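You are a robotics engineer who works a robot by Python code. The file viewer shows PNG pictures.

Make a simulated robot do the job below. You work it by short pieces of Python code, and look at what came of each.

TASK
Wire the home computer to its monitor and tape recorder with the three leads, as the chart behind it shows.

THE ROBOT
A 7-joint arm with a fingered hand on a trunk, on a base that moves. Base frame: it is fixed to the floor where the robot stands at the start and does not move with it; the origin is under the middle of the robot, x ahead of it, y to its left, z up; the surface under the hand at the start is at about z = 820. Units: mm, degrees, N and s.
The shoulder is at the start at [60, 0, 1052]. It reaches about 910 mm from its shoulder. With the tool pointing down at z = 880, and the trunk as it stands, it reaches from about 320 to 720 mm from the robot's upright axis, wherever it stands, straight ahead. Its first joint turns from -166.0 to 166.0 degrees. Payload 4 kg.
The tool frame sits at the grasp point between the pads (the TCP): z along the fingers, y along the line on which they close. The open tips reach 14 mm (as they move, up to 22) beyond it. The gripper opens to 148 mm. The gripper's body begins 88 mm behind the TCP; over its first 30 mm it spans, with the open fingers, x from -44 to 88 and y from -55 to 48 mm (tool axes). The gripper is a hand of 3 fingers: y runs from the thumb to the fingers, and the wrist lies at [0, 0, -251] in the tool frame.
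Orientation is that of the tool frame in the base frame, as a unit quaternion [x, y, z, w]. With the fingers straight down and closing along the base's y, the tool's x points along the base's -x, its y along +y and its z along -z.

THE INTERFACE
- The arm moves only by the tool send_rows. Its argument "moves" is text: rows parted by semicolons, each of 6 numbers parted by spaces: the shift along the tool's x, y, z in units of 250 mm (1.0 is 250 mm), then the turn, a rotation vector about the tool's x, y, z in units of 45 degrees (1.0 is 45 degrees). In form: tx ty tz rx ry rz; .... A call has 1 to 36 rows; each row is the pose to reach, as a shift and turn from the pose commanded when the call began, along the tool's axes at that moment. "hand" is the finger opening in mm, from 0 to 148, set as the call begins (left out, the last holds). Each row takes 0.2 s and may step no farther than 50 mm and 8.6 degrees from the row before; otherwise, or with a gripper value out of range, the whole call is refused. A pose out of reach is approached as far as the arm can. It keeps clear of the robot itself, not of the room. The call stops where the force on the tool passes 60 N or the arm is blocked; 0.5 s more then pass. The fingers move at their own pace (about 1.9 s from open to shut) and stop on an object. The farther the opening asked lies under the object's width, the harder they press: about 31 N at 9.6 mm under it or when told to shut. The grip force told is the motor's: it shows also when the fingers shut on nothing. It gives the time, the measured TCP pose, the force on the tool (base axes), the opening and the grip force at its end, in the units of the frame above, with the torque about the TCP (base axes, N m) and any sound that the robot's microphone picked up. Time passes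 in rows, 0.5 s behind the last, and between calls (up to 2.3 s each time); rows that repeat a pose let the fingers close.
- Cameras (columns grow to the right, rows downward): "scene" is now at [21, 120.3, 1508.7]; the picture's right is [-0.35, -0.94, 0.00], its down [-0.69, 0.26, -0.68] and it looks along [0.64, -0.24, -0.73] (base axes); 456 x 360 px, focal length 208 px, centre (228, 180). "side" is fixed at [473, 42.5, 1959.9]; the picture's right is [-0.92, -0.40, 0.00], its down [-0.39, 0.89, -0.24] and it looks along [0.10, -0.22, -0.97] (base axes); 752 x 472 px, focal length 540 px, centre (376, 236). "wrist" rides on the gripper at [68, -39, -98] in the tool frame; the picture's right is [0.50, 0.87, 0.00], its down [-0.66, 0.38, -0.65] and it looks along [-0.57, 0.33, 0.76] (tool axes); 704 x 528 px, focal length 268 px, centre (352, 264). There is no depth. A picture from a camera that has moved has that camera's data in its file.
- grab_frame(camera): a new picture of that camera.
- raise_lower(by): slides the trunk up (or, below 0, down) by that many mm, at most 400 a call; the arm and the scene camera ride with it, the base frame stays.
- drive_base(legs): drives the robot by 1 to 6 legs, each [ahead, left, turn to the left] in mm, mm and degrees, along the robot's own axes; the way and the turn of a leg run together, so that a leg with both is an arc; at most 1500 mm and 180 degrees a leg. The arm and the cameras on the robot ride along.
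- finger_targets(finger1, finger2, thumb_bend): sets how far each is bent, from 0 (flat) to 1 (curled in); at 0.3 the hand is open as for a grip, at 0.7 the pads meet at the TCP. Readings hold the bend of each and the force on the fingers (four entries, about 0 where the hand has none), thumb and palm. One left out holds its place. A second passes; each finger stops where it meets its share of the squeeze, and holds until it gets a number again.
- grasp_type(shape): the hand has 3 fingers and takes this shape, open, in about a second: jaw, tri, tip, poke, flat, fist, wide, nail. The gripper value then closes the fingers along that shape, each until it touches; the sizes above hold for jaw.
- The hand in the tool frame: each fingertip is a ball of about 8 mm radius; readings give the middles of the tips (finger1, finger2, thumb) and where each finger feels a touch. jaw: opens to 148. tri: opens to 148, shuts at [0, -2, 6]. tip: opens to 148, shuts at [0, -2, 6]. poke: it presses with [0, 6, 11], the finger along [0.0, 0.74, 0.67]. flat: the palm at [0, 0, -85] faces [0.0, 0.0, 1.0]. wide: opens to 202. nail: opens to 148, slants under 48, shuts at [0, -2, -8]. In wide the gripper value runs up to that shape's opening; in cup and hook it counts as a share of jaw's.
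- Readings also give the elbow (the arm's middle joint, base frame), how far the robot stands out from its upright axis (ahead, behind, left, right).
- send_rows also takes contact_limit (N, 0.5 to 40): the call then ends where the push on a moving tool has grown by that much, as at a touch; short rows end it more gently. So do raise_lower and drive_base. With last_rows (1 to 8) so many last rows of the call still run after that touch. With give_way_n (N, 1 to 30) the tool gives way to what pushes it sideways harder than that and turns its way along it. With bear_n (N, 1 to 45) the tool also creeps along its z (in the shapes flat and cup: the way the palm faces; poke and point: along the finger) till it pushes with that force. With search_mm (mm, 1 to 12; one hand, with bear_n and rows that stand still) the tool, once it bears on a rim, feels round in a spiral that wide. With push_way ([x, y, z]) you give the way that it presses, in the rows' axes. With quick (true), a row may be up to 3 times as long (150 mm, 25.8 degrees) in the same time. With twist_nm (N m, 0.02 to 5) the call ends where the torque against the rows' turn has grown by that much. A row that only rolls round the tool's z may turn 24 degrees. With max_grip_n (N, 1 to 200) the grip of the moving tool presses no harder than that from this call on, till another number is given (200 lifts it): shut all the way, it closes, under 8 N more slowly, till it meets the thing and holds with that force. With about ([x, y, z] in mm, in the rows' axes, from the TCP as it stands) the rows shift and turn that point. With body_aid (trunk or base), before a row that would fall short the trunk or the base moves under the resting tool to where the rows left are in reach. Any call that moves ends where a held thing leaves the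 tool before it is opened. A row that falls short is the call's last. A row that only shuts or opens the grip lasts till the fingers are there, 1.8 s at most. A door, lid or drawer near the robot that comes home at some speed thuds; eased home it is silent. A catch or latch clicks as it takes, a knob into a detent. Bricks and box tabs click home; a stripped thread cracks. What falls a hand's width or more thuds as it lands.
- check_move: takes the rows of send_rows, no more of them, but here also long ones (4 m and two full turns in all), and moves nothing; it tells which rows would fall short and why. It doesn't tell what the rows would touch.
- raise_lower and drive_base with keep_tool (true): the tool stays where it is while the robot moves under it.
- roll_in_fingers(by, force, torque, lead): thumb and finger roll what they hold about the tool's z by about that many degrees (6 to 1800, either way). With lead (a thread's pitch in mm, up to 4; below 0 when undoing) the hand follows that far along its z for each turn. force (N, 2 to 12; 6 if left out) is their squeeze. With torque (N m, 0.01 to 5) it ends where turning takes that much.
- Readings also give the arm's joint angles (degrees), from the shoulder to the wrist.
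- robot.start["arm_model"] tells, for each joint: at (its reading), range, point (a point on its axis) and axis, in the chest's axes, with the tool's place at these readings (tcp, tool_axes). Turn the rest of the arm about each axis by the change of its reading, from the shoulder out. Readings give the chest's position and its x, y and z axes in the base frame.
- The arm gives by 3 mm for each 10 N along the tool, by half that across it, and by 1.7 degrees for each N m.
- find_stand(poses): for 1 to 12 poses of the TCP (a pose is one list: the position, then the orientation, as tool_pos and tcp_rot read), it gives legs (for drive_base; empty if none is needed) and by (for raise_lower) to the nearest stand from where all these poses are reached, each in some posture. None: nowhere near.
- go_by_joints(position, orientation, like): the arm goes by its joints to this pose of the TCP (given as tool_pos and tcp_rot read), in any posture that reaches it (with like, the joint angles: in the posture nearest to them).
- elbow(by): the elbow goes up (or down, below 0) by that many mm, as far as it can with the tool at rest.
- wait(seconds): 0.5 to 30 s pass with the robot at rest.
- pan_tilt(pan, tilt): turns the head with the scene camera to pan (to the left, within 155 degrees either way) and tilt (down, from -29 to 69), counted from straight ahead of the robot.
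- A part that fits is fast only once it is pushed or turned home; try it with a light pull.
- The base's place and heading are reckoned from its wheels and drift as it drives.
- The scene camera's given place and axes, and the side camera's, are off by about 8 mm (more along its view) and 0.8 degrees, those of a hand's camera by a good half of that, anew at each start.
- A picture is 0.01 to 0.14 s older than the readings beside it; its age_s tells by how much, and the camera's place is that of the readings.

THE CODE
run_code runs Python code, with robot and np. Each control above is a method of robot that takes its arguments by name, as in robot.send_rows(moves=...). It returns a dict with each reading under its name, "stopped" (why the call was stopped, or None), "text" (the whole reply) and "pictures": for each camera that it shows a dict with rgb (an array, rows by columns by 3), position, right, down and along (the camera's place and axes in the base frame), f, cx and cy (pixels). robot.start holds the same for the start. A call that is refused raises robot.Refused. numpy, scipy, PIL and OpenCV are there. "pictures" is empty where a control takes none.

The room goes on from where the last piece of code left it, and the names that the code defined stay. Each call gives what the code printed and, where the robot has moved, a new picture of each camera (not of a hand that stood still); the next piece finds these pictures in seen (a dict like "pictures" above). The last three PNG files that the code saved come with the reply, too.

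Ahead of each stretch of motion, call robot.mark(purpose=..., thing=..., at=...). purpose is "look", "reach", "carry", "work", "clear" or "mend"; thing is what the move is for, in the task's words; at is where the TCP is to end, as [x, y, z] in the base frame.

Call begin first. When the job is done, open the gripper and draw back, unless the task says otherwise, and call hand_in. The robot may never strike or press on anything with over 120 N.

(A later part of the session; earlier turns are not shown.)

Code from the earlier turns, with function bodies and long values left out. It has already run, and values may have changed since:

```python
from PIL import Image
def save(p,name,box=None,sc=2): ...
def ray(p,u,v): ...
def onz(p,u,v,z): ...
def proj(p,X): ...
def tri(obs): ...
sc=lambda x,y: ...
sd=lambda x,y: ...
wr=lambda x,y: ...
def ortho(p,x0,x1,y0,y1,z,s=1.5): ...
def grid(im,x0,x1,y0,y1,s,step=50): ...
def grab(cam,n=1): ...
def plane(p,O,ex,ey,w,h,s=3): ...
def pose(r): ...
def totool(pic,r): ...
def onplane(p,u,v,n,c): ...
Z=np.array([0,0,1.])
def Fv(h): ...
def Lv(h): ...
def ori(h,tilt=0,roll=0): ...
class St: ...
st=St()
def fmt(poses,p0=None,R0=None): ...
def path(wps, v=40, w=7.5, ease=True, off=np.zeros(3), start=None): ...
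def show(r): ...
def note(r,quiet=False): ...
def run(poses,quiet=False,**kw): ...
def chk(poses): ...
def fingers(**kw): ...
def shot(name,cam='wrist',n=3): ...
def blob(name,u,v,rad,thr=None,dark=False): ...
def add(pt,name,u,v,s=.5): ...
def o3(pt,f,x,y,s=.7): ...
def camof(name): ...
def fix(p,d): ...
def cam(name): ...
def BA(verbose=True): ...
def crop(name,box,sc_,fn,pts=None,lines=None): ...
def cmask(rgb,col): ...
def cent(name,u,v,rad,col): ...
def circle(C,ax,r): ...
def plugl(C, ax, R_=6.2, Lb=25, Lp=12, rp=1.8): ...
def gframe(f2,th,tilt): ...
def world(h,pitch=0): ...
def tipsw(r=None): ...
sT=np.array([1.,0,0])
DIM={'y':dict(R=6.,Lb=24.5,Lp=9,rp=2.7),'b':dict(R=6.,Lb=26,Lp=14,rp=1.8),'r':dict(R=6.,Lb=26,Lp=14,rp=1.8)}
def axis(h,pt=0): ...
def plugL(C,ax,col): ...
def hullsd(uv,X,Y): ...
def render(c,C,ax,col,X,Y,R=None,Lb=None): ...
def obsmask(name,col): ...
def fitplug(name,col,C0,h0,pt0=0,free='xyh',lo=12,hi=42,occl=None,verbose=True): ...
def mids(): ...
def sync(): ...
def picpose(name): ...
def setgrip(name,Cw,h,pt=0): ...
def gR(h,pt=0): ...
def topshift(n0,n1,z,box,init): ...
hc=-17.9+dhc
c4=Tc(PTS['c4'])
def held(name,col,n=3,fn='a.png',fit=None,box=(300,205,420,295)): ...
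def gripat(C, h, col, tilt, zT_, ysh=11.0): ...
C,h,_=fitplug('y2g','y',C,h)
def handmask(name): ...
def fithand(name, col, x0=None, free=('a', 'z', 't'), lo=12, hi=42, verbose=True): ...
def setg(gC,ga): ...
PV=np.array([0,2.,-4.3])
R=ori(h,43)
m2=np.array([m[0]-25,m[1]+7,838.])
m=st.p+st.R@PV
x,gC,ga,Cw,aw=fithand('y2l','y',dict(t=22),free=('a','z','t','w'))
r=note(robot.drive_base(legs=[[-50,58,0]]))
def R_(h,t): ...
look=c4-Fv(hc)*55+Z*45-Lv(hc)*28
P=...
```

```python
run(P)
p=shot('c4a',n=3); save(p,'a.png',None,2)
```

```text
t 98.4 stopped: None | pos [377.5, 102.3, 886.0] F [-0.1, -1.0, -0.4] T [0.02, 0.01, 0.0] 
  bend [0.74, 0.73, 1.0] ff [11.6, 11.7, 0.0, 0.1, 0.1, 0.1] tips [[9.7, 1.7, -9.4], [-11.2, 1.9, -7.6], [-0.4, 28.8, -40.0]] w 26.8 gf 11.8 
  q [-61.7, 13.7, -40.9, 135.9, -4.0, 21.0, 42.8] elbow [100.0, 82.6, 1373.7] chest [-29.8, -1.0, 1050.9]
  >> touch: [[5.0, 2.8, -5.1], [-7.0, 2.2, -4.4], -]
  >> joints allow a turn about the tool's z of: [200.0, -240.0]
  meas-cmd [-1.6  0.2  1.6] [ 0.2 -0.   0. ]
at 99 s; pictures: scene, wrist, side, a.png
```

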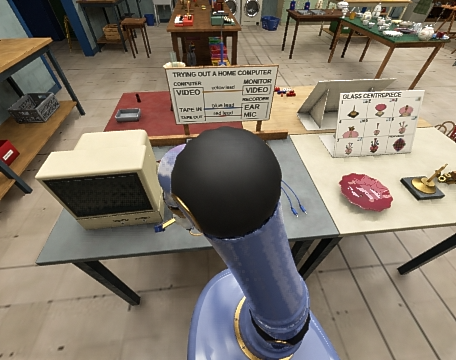

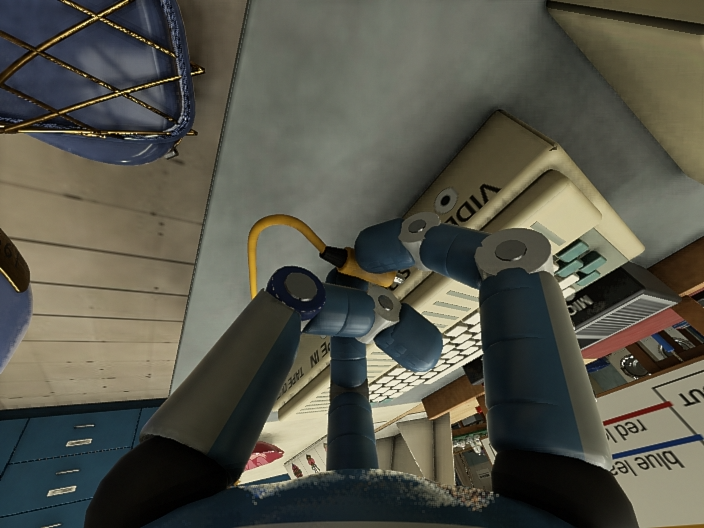

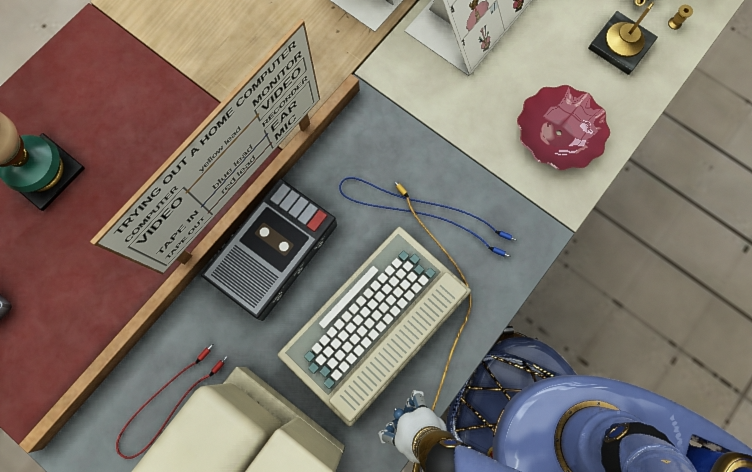

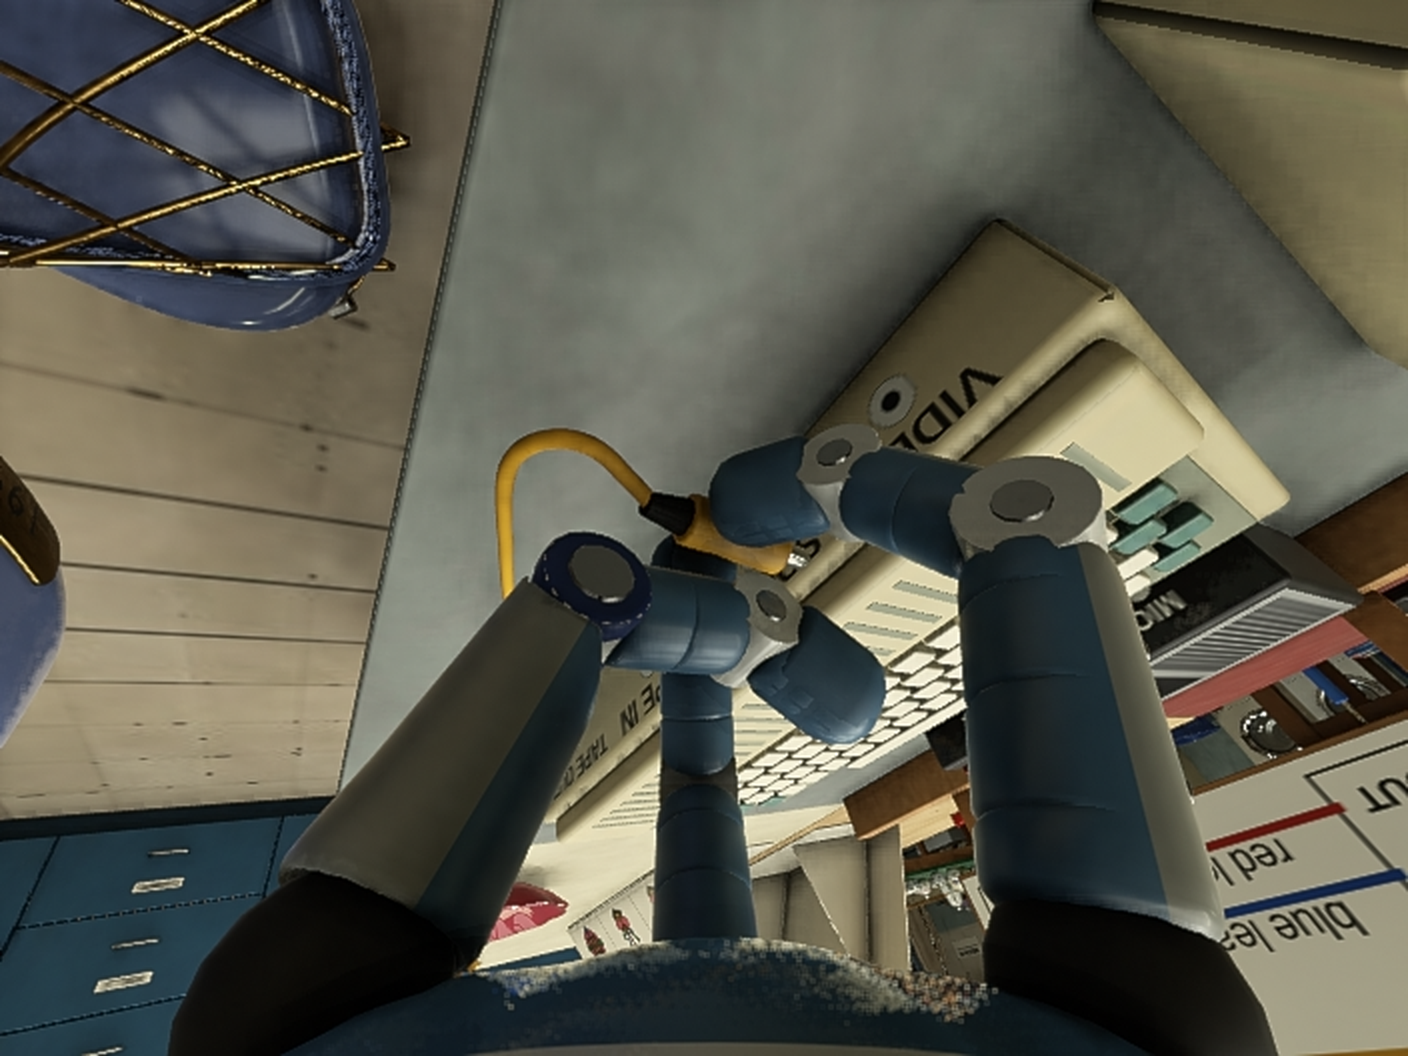

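```python
c=cam('c4a'); uv=blob('c4a',445.5,200.5,7,dark=True); print(uv)
for z in (843,845,847): print(onz(c,*uv,z))
print('bottom edge',onz(c,499,109,820),onz(c,410,210,820),'top',onz(c,556,146,870),onz(c,645,250,870),onz(c,282,418,870))
x,gC,ga,Cw,aw=fithand('c4a','y',x,free=('a','z','t','w'))
crop('c4a',(300,170,500,320),7,'a.png',lines=plugL(Cw,aw,'y'),pts=[c4]);
```

```text
(np.float64(445.3858705037929), np.float64(200.63905414292068))
[449.9 110.  843. ]
[448.  111.2 845. ]
[446.2 112.4 847. ]
bottom edge [471.7 160.4 820. ] [445.   85.3 820. ] top [468.  160.6 870. ] [659.5  94.4 870. ] [ 366.6 -218.3  870. ]
c4a {'x': 0.0, 'a': 7.03, 'z': -3.4, 't': 7.09, 'w': -1.37} rms 0.2
at 99 s; pictures: a.png
```

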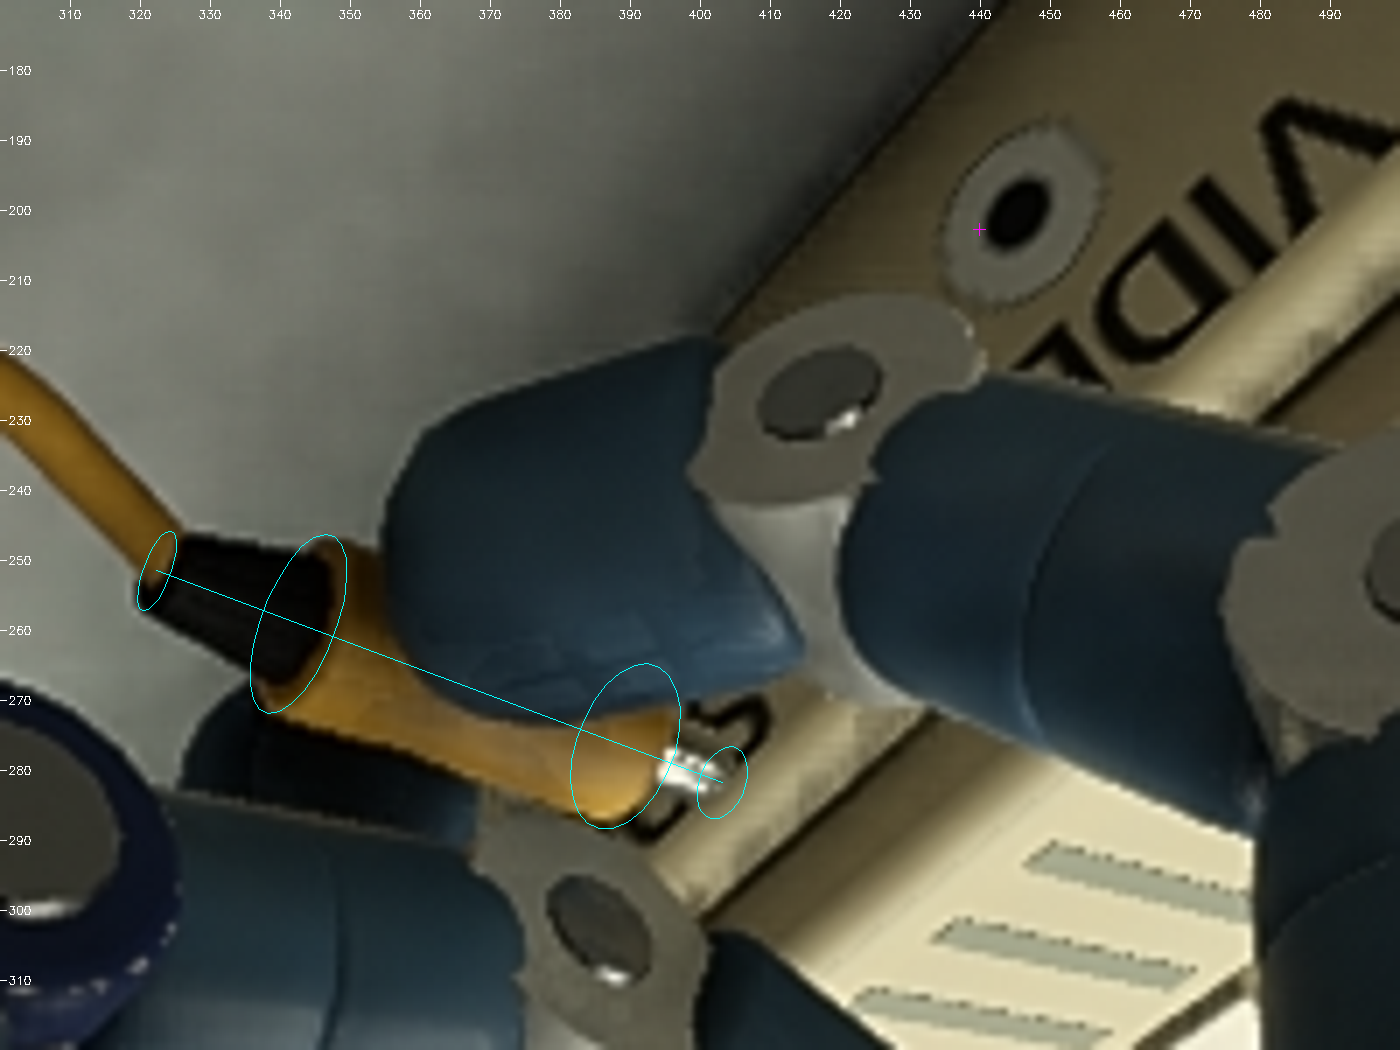

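```python
setg(gC,ga); hc=-19.4; SO=np.array([449,110.5,844.]); add('c4n','c4a',*uv,.3)
def tipoff(col): return st.gC+st.G[:,0]*(DIM[col]['Lb']/2+DIM[col]['Lp'])
sync(); R=gR(hc,5)
run(path([(SO-Fv(hc)*22+Z*10-Lv(hc)*3,R),(SO-Fv(hc)*12,R)],off=tipoff('y'),v=14))
shot('c4b',n=3); x,gC,ga,Cw,aw=fithand('c4b','y',x,free=('a','z','t','w')); setg(gC,ga)
crop('c4b',(330,225,470,325),10,'a.png',lines=plugL(Cw,aw,'y'),pts=[SO]);
```

```text
t 100.4 stopped: None | pos [411.3, 123.8, 835.4] F [0.2, 0.3, 0.2] T [-0.01, 0.0, 0.02] 
  bend [0.74, 0.73, 1.0] ff [11.8, 11.8, 0.0, 0.0, 0.0, 0.1] tips [[9.7, 1.7, -9.4], [-11.2, 1.9, -7.6], [-0.4, 28.8, -40.0]] w 26.9 gf 11.6 
  q [-46.0, 26.1, -26.5, 126.6, 9.7, 20.8, 32.2] elbow [165.2, 115.8, 1342.0] chest [-29.6, -0.9, 1050.9]
  >> touch: [[5.5, 3.8, -6.0], [-5.6, 2.3, -4.8], -]
  >> joints allow a turn about the tool's z of: [190.0, -270.0]
  meas-cmd [ 0.4  0.1 -1.9] [ 0.1 -0.  -0. ]
c4b {'x': 0.0, 'a': 7.01, 'z': -3.22, 't': 5.63, 'w': -0.96} rms 0.161
at 101 s; pictures: scene, wrist, side, a.png
```

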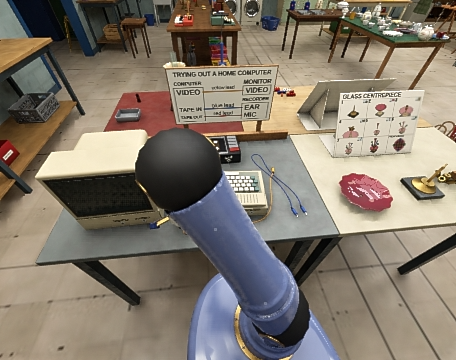

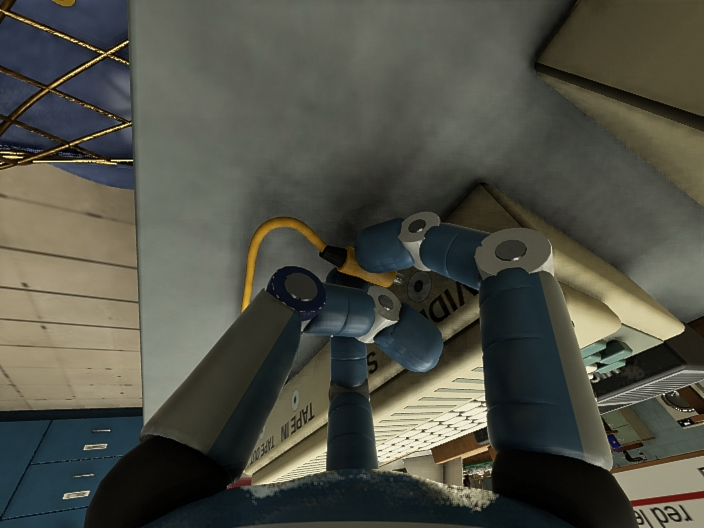

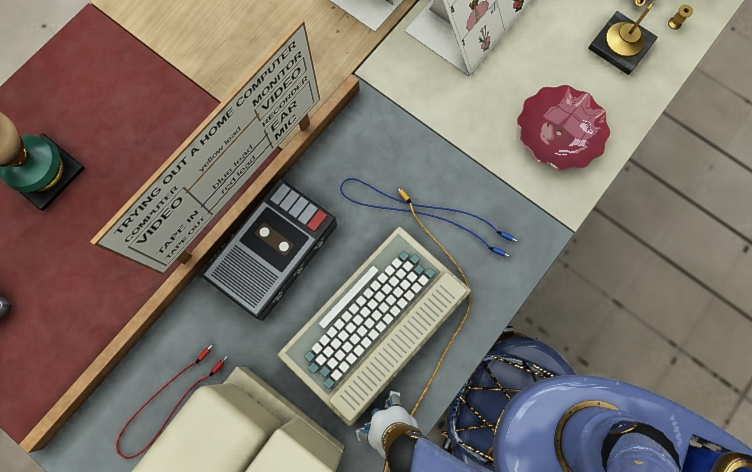

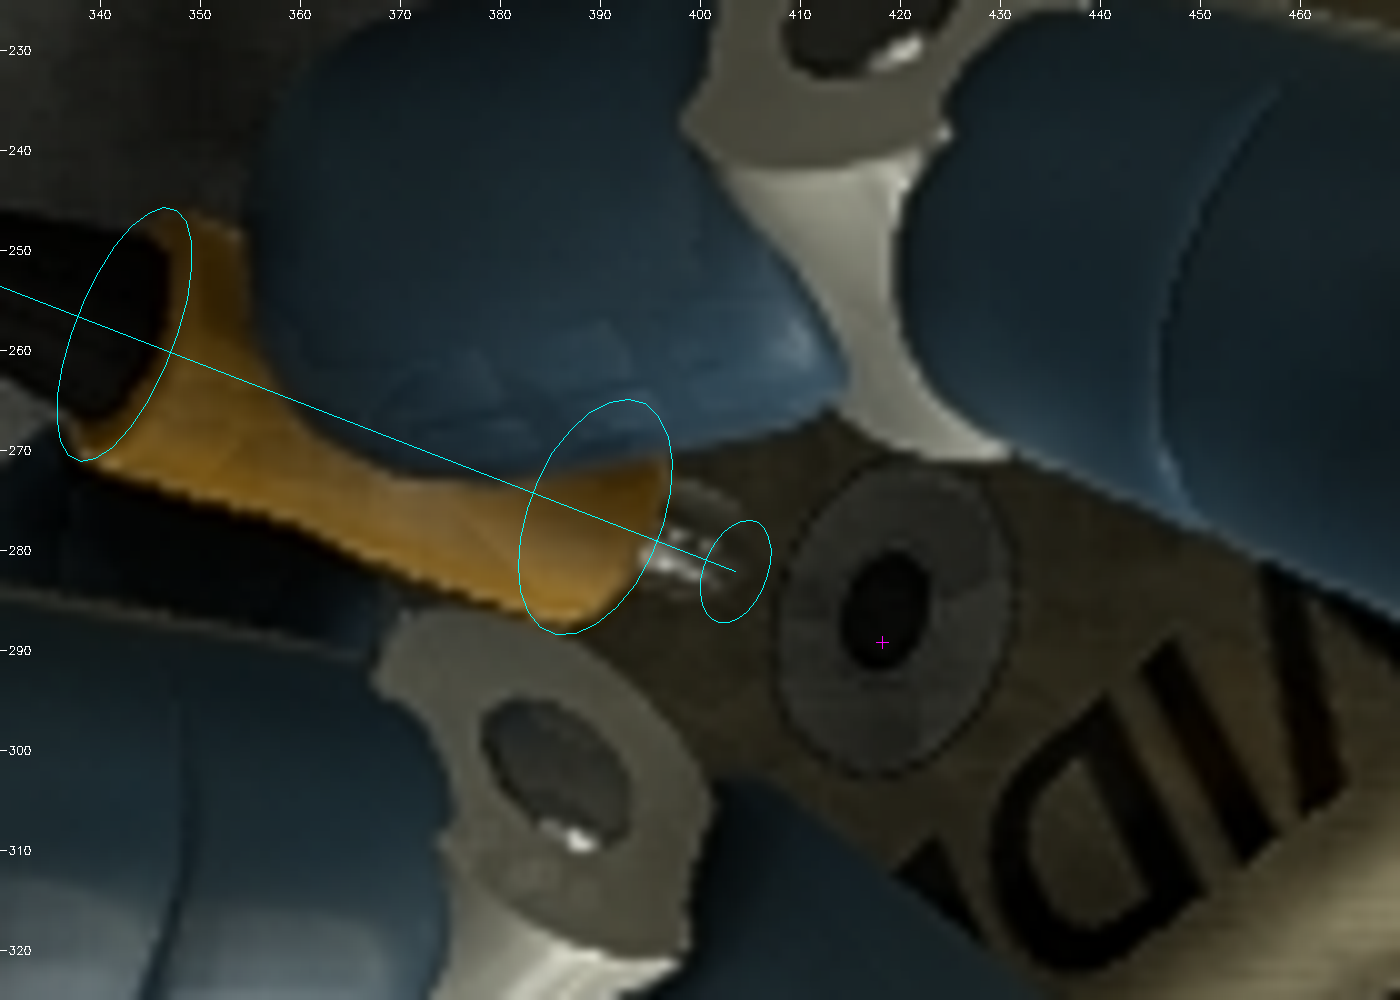

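```python
uv2=blob('c4b',418.5,286,8,dark=True); print(uv2)
SO,res=tri([(cam('c4a'),*uv),(cam('c4b'),*uv2)]); print(SO,res)
def pintip(name,u,v,xl):
    pp,RR=picpose(name); c=cam(name); o,d=ray(c,u,v); o=RR.T@(o-pp); d=RR.T@d; X=o+d*(xl-o[0])/d[0]; return X,pp+RR@X
def rel(X,SO,h): return np.array([(X-SO)@Fv(h),(X-SO)@Lv(h),X[2]-SO[2]])
for xl in (-2,-.5,1):
    Xt,Xw=pintip('c4b',404,280.7,xl); print(xl,Xt,rel(Xw,SO,hc))
print('model',tipoff('y'),rel(Cw+aw*22.25,SO,hc), 'pitch',np.degrees(np.arcsin(aw[2])))
```

```text
(np.float64(418.5066648604714), np.float64(286.23687347602277))
[451.5 108.7 840.8] [array([-0.4, -0.2]), array([0.5, 0.3])]
-2 [-2.  31.4  2.6] [-11.8   0.9   0. ]
-0.5 [-0.5 29.9  0.4] [-13.8   2.4   1.8]
1 [ 1.  28.3 -1.7] [-15.8   3.8   3.5]
model [-0.4 29.2 -1. ] [-14.8   2.5   3.1] pitch 6.434030217528453
at 101 s; pictures: none, as the robot has not moved
```

```python
import inspect
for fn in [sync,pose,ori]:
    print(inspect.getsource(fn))
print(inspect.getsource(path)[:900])
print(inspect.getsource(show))
p=shot('d0','wrist',4)
print(p['r'].keys())
print(p['r']['text'])
Image.fromarray(p['rgb']).save('d0.png')
crop('d0',(350,230,470,330),8,'d0c.png')
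```

```text
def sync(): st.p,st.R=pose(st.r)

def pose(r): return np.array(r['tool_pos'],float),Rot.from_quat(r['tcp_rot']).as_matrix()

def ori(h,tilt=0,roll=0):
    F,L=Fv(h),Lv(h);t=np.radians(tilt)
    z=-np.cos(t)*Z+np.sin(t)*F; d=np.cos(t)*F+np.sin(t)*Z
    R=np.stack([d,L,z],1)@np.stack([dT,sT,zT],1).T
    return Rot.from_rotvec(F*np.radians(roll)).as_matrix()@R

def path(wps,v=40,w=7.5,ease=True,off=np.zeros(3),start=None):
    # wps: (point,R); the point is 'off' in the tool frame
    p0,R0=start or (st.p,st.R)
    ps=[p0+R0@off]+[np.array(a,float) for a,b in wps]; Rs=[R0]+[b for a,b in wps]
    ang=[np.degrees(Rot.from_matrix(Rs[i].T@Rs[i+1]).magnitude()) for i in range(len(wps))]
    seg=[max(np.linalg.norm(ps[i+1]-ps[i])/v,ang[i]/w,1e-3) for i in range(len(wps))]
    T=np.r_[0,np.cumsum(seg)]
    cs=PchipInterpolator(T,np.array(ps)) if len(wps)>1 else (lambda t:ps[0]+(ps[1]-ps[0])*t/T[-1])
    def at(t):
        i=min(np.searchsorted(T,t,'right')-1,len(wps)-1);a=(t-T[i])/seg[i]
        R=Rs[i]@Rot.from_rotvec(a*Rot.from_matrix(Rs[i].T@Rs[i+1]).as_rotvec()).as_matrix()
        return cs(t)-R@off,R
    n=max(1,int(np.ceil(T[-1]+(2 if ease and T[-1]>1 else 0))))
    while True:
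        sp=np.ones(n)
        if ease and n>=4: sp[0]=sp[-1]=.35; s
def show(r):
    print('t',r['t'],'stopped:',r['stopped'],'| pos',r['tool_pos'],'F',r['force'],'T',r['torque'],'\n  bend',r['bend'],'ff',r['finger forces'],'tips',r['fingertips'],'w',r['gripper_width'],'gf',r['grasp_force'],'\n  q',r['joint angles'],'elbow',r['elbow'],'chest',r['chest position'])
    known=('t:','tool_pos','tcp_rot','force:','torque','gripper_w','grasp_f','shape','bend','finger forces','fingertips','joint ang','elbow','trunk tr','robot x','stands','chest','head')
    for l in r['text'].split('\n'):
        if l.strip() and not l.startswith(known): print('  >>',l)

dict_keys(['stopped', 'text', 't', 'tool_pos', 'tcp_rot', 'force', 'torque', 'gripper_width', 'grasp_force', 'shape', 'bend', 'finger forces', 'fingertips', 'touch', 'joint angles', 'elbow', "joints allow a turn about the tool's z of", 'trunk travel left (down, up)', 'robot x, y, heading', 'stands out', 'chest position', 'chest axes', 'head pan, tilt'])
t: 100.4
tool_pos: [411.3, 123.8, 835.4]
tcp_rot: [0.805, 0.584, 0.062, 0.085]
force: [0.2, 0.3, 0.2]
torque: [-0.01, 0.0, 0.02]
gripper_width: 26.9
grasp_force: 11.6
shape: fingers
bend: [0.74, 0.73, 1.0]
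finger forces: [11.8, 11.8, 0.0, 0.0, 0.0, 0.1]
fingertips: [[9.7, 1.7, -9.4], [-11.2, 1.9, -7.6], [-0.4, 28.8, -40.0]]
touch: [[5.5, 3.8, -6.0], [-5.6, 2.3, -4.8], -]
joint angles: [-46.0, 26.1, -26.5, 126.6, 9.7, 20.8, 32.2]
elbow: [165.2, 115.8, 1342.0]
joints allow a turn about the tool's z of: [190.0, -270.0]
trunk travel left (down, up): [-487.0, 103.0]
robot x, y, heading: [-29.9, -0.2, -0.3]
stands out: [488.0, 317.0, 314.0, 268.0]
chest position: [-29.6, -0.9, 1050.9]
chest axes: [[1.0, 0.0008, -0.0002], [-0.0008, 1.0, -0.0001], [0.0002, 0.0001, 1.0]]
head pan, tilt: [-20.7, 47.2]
at 101 s; pictures: d0.png, d0c.png
```

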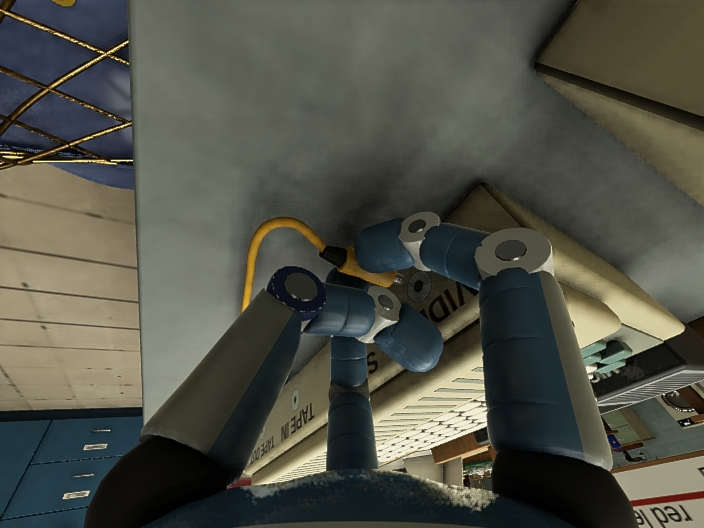

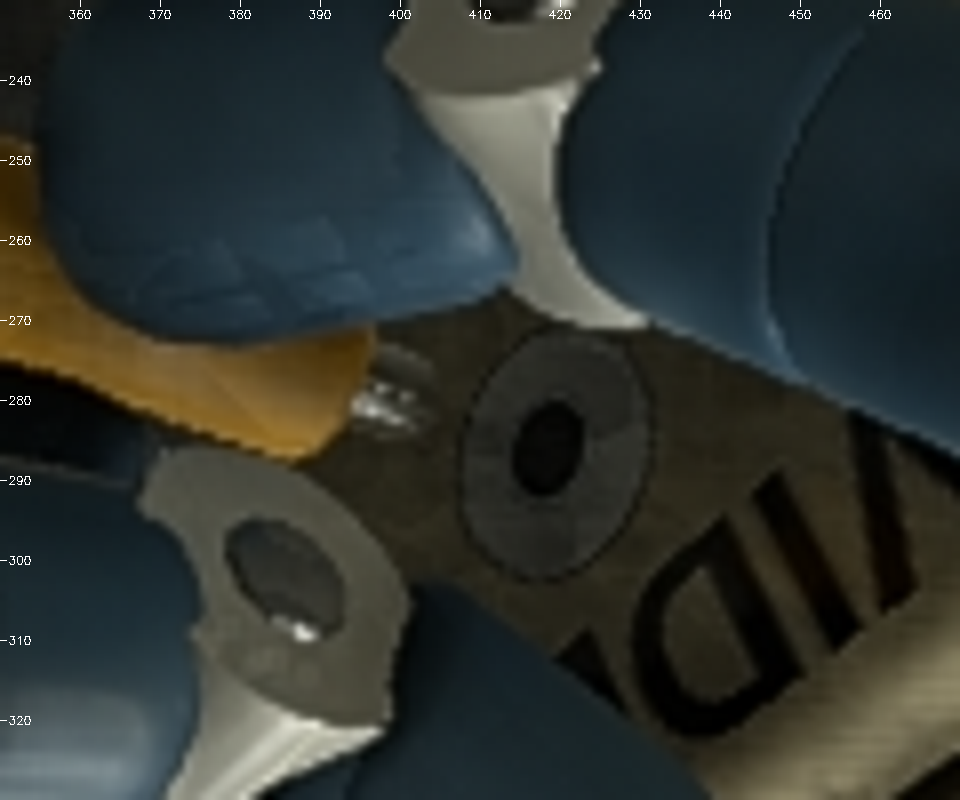

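```python
F,L=Fv(hc),Lv(hc)
tgt=st.p+9.5*F-2.0*L-1.3*Z
robot.mark(purpose='carry',thing='yellow plug to the computer VIDEO socket',at=[float(t) for t in tgt])
r=run(path([(tgt,st.R)],v=4),contact_limit=3)
shot('d1','wrist',4)
crop('d1',(350,230,470,330),8,'d1c.png',pts=[SO,SO+3*Z,SO+3*L])
x,gC,ga,Cw,aw=fithand('d1','y',x,free=('a','z','t','w'))
print(Cw,aw)
```

```text
t 101.9 stopped: None | pos [421.2, 118.1, 835.4] F [-0.8, 0.0, -0.1] T [0.03, 0.04, 0.04] 
  bend [0.74, 0.74, 1.0] ff [12.0, 11.7, 0.1, 0.0, 0.1, 0.0] tips [[9.8, 2.8, -7.6], [-11.3, 1.5, -8.6], [-0.4, 28.8, -40.0]] w 27.2 gf 12.3 
  q [-43.8, 26.9, -25.5, 125.5, 10.1, 20.9, 30.6] elbow [171.3, 116.0, 1337.8] chest [-29.7, -0.9, 1050.9]
  >> touch: [[5.0, 3.5, -5.1], [-5.8, 1.5, -5.1], -]
  >> joints allow a turn about the tool's z of: [190.0, -270.0]
  meas-cmd [ 2.  -0.6 -0.6] [ 0.1 -0.  -0. ]
d1 {'x': 0.0, 'a': 6.95, 'z': -3.1, 't': 4.6, 'w': -1.89} rms 0.163
[427.3 116.5 839.1] [ 0.9 -0.3  0.1]
at 102 s; pictures: scene, wrist, side, d1c.png
```

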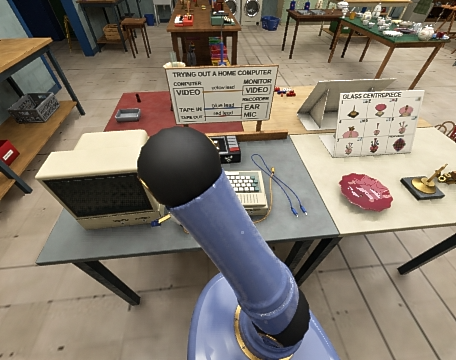

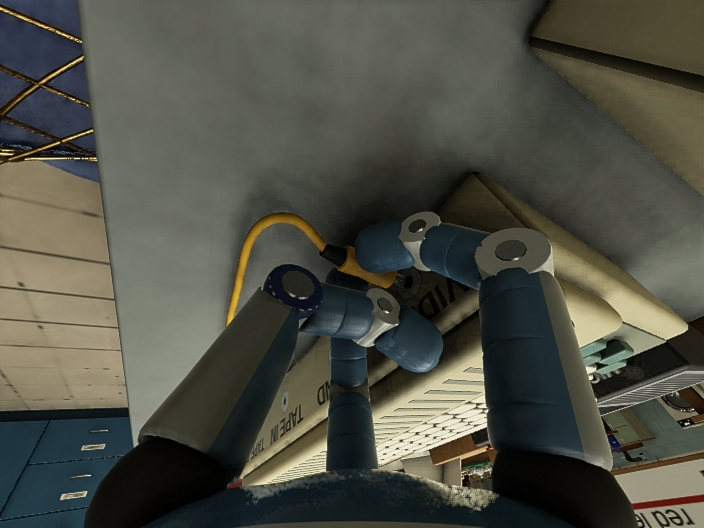

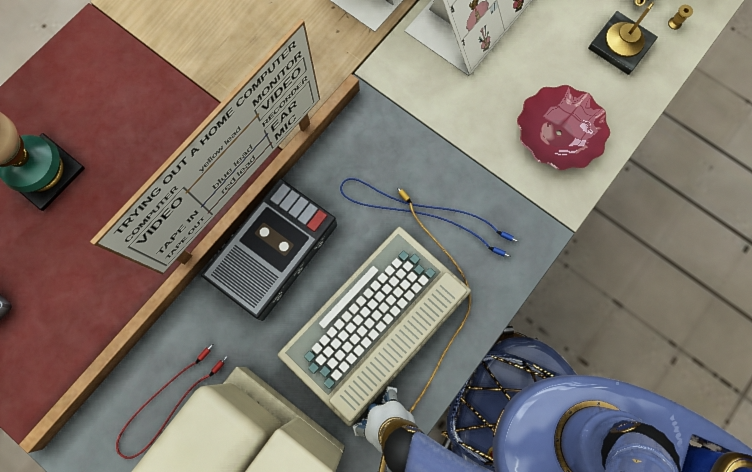

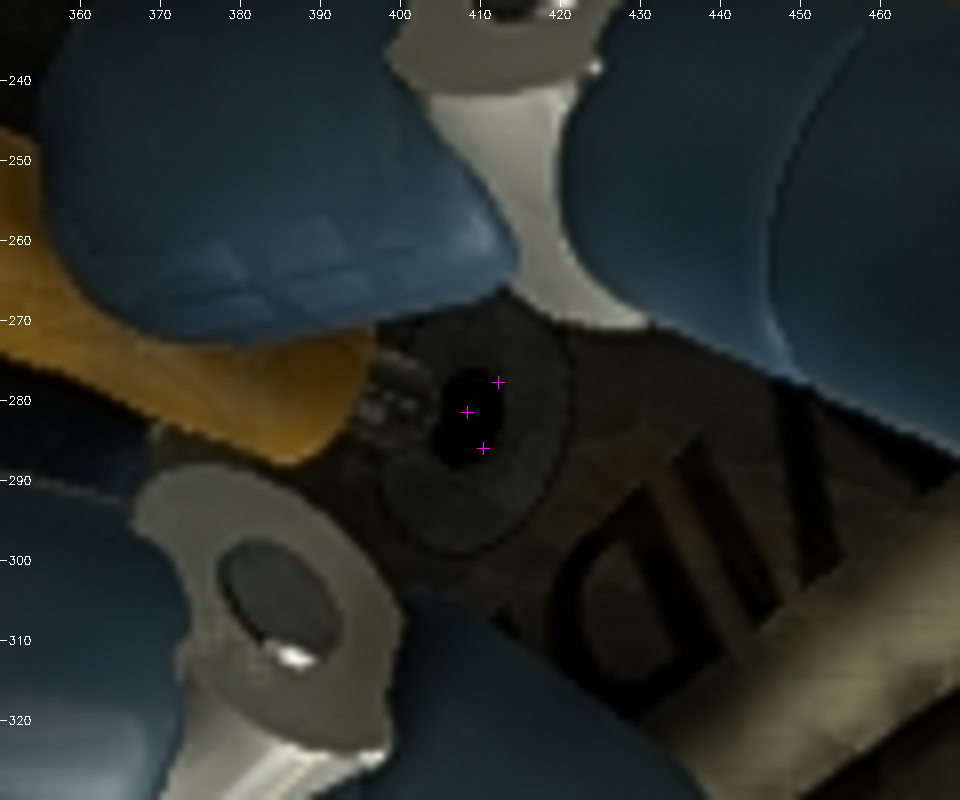

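```python
for n in ['d0','d1']:
    c=cam(n); u0=proj(c,SO); print(n,u0,[np.round(proj(c,SO+d)-u0,2) for d in (F,L,Z)],picpose(n)[0])
np.set_printoptions(precision=2,suppress=True)
for xl in (-2,-1,-0.5,0,1):
    Xt,Xw=pintip('d1',404.3,280.7,xl); print(xl,Xt,rel(Xw,SO,hc))
im=crop('d1',(380,255,440,305),14,None,pts=[])
im=np.clip((im/255.)**0.55*255*1.3,0,255).astype(np.uint8); Image.fromarray(im).save('d1e.png')
```

```text
d0 [419.  286.6] [array([1.3, 0.4]), array([ 1.2, -1.1]), array([0.7, 1.4])] [411.6 125.1 836.7]
d1 [408.4 281.5] [array([1.4, 0.4]), array([ 1.3, -1.2]), array([0.6, 1.5])] [421.4 118.4 834.6]
-2 [-2.   31.6   2.67] [-0.1  -2.13 -2.21]
-1 [-1.   30.58  1.25] [-1.42 -1.16 -1.04]
-0.5 [-0.5  30.06  0.54] [-2.08 -0.68 -0.45]
0 [ 0.   29.55 -0.17] [-2.74 -0.19  0.14]
1 [ 1.   28.53 -1.59] [-4.06  0.78  1.31]
at 102 s; pictures: d1e.png
```

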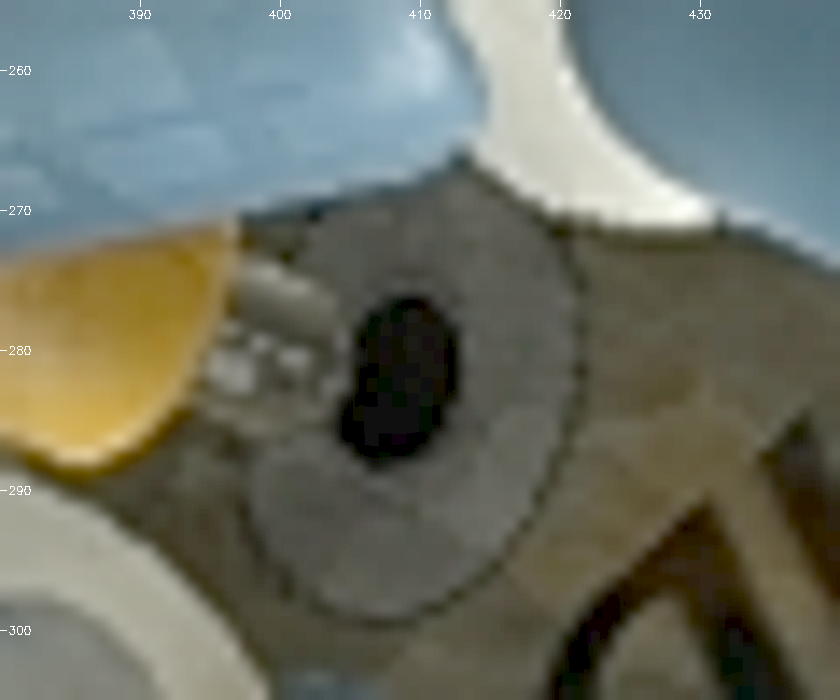

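```python
tgt=st.p+8*F+0.3*Z
robot.mark(purpose='work',thing='yellow plug into the computer VIDEO socket',at=[float(t) for t in tgt])
r=run(path([(tgt,st.R)],v=1.2,ease=False),contact_limit=4)
shot('d2','wrist',4)
im=crop('d2',(350,235,450,315),9,None,pts=[SO]); Image.fromarray(np.clip((im/255.)**0.6*255*1.15,0,255).astype(np.uint8)).save('d2c.png')
x,gC,ga,Cw,aw=fithand('d2','y',x,free=('a','z','t','w'))
print(Cw,aw,rel(Cw,SO,hc))
```

```text
t 104.2 stopped: stopped in row 7: the force on the tool changed by as much as was asked; the commanded pose now lies on the row's line, as far along as the tool got | pos [425.9, 116.9, 835.8] F [-0.4, -0.7, 0.5] T [-0.03, -0.02, 0.0] 
  bend [0.74, 0.74, 1.0] ff [12.7, 12.5, 0.0, 0.0, 0.0, 0.1] tips [[11.3, 0.5, -8.9], [-10.1, 0.5, -9.0], [-0.4, 28.8, -40.0]] w 28.0 gf 12.7 
  q [-43.0, 27.2, -25.3, 124.6, 10.2, 21.2, 30.1] elbow [176.2, 112.7, 1335.6] chest [-29.7, -0.9, 1051.0]
  >> touch: [[5.0, 1.2, -5.4], [-5.6, 1.4, -6.3], -]
  >> joints allow a turn about the tool's z of: [190.0, -270.0]
  >> stopped in row 7: the force on the tool changed by as much as was asked; the commanded pose now lies on the row's line, as far along as the tool got
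  meas-cmd [0. 0. 0.] [0. 0. 0.]
d2 {'x': 0.0, 'a': 5.42, 'z': -2.84, 't': 3.59, 'w': 1.11} rms 0.174
[431.01 115.3  838.96] [ 0.95 -0.29  0.15] [-21.52  -0.62  -1.82]
at 104 s; pictures: scene, wrist, side, d2c.png
```

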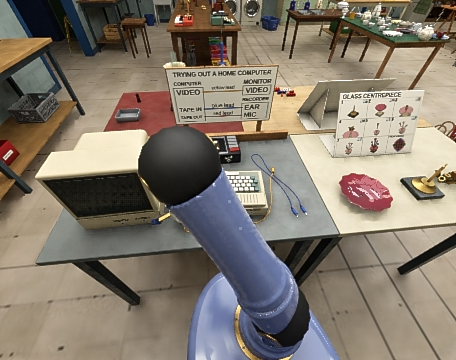

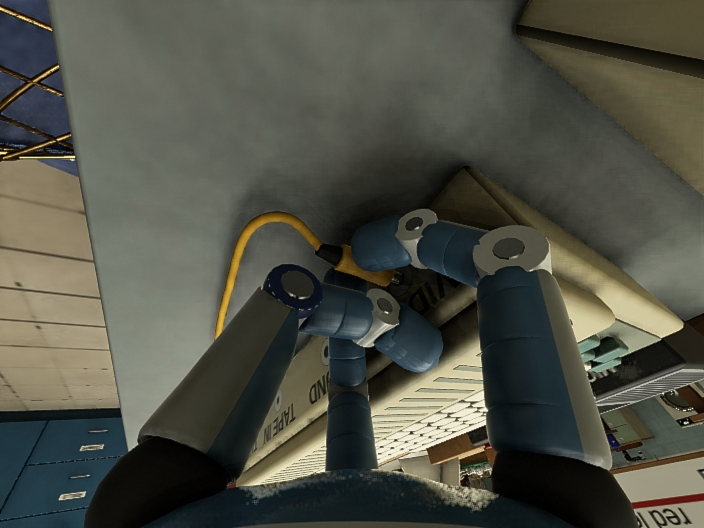

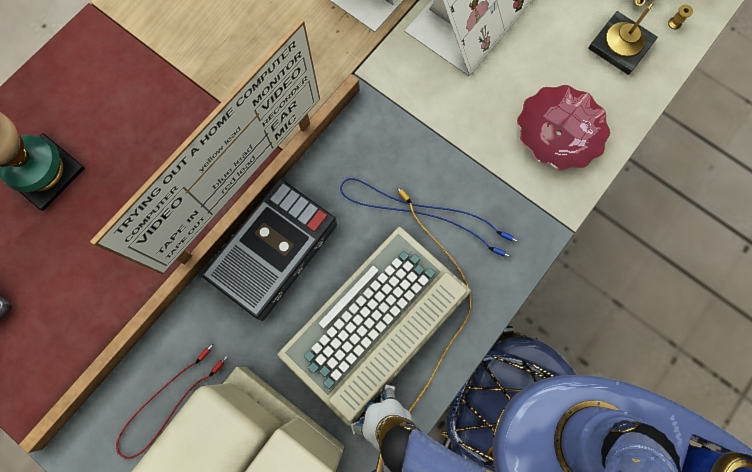

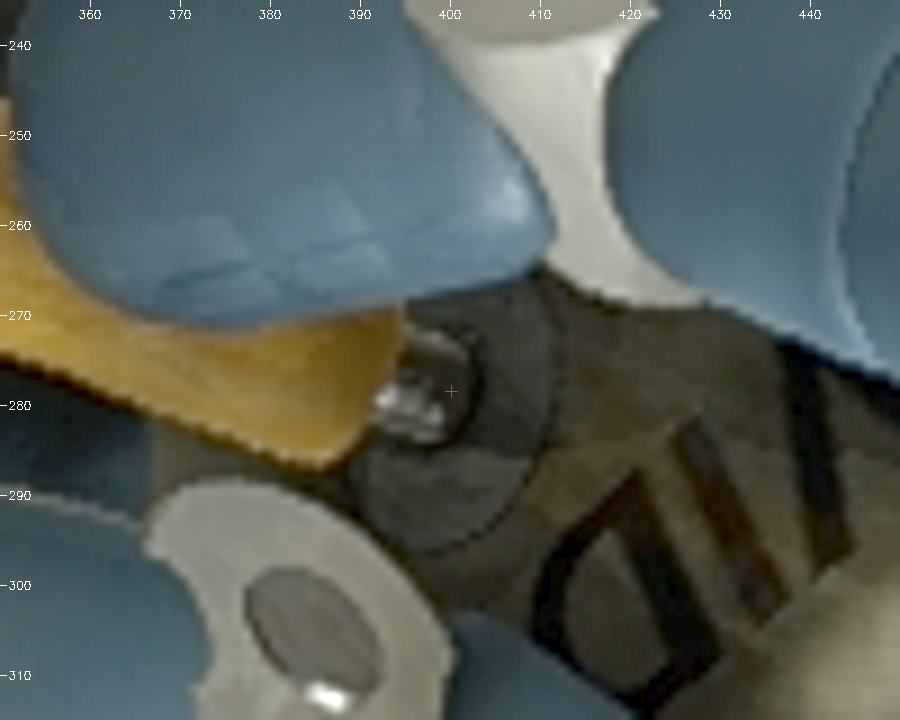

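```python
p0=st.p.copy()
robot.mark(purpose='work',thing='yellow plug into the computer VIDEO socket',at=[float(t) for t in p0+8*F+2*Z])
poses=[(p0+Z*min(2.2,0.45*(i+1)),st.R) for i in range(8)]
r=run(poses,bear_n=5,push_way=[float(t) for t in st.R.T@F])
print(rel(st.p,p0,hc))
shot('d3','wrist',4)
def view(n,box=(350,235,450,315),sc=9,pts=None,fn=None):
    im=crop(n,box,sc,None,pts=pts); Image.fromarray(np.clip((im/255.)**0.6*255*1.15,0,255).astype(np.uint8)).save(fn or n+'c.png')
view('d3',pts=[SO])
x,gC,ga,Cw,aw=fithand('d3','y',x,free=('a','z','t','w'))
print(Cw,aw,rel(Cw,SO,hc))
```

```text
t 106.0 stopped: None | pos [425.9, 115.6, 837.1] F [-4.5, 0.9, -1.0] T [-0.06, -0.09, 0.0] 
  bend [0.74, 0.74, 1.0] ff [12.7, 12.0, 0.0, 0.0, 1.0, 0.0] tips [[10.5, -0.7, -8.6], [-10.7, 1.4, -8.5], [-0.4, 28.8, -40.0]] w 28.5 gf 12.9 
  q [-42.8, 27.1, -25.4, 124.3, 10.1, 21.7, 29.9] elbow [173.7, 112.6, 1335.3] chest [-30.0, -0.7, 1050.9]
  >> mean force: [-4.26, 1.62, -1.15]
  >> touch: [[4.8, -0.9, -5.0], [-5.4, -0.1, -5.4], [-4.8, 37.0, -37.5]]
  >> joints allow a turn about the tool's z of: [190.0, -270.0]
  meas-cmd [0. 0. 0.] [0. 0. 0.]
[ 0.43 -1.23  1.3 ]
d3 {'x': 0.0, 'a': 5.03, 'z': -2.51, 't': 6.78, 'w': 2.64} rms 0.157
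[430.98 114.56 839.89] [ 0.96 -0.26  0.09] [-21.3   -1.33  -0.89]
at 106 s; pictures: scene, wrist, side, d3c.png
```

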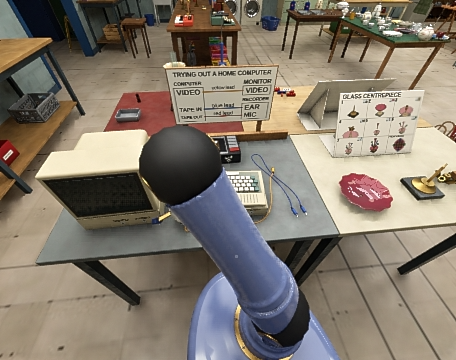

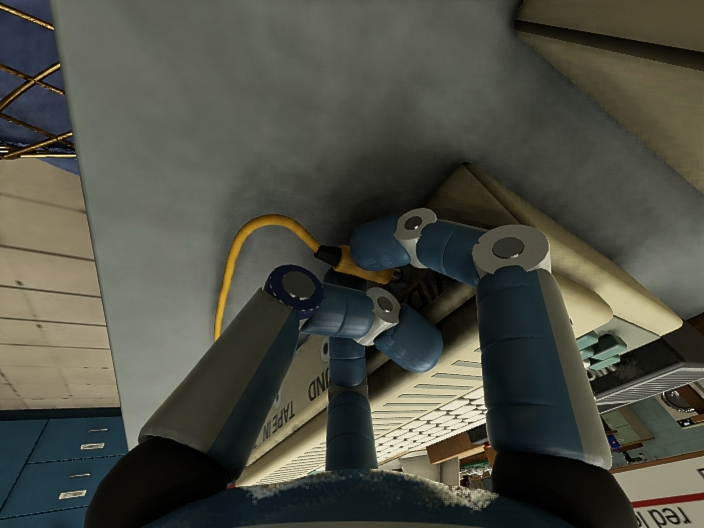

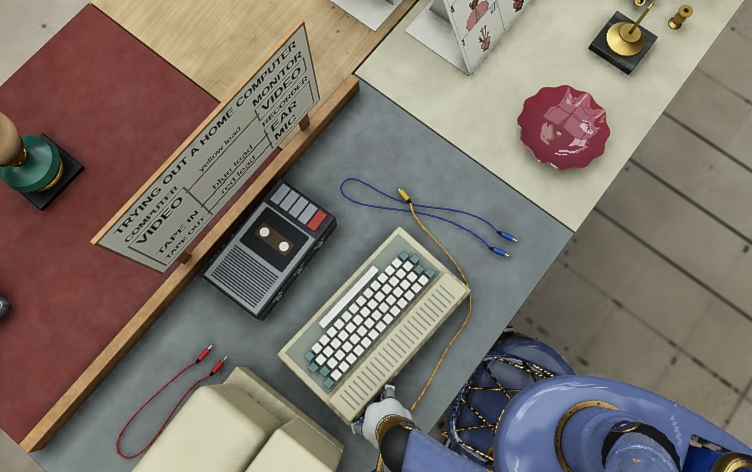

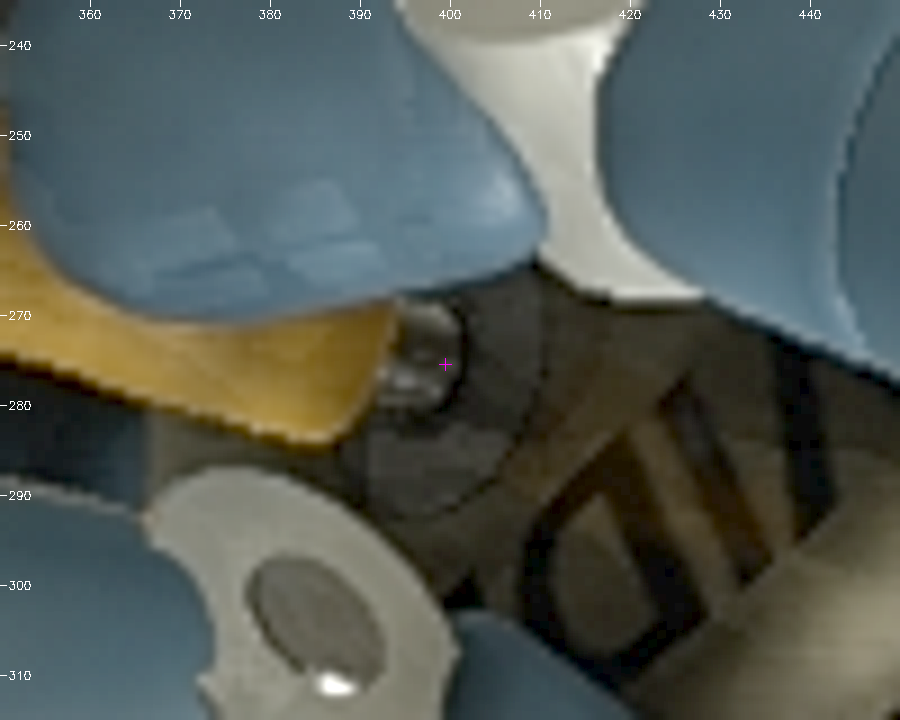

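```python
p0=st.p.copy(); off=np.array([0,0,-3.1]); P0=st.p+st.R@off
def tiltof(R): return np.degrees(np.arcsin((R@np.array([0,1,0]))[2])), np.degrees(np.arctan2(R[1,1],R[0,1])), np.degrees(np.arcsin(R[2,0]))
print(tiltof(st.R))
robot.mark(purpose='work',thing='yellow plug into the computer VIDEO socket',at=[float(t) for t in p0+8*F+1*Z])
poses=path([(P0+1.2*Z+1.3*L,ori(hc,22))],w=1.2,off=off,ease=False)
poses+= [poses[-1]]*3
r=run(poses,bear_n=4.5,push_way=[float(t) for t in st.R.T@F])
print(rel(st.p,p0,hc),tiltof(st.R))
shot('d4','wrist',4)
view('d4',pts=[SO])
x['t']=18
x,gC,ga,Cw,aw=fithand('d4','y',x,free=('a','z','t','w'))
print(Cw,aw,rel(Cw,SO,hc))
```

```text
(np.float64(12.07750249816848), np.float64(-18.084140942133892), np.float64(0.030935082177957016))
t 108.5 stopped: None | pos [429.7, 117.3, 837.8] F [-3.5, 2.1, -1.7] T [-0.01, 0.06, -0.01] 
  bend [0.74, 0.74, 1.0] ff [12.8, 12.8, 0.0, 0.0, 0.1, 0.0] tips [[10.5, -0.7, -8.6], [-10.7, 1.4, -8.5], [-0.4, 28.8, -40.0]] w 28.5 gf 12.6 
  q [-58.3, 28.8, -37.3, 129.9, 5.9, 11.1, 40.5] elbow [146.6, 146.9, 1331.8] chest [-29.9, -0.8, 1050.9]
  >> mean force: [-3.77, 0.92, -2.73]
  >> touch: [[4.9, 0.3, -3.9], [-5.3, 0.1, -5.2], -]
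  >> joints allow a turn about the tool's z of: [190.0, -280.0]
  meas-cmd [0. 0. 0.] [0. 0. 0.]
[3.02 2.87 0.7 ] (np.float64(21.805705086045993), np.float64(-19.249087531470185), np.float64(-0.33242865354976703))
d4 {'x': 0.0, 'a': 4.14, 'z': -2.27, 't': 19.47, 'w': 1.18} rms 0.189
[432.23 115.9  841.84] [ 0.95 -0.31  0.04] [-20.56   0.34   1.07]
at 109 s; pictures: scene, wrist, side, d4c.png
```

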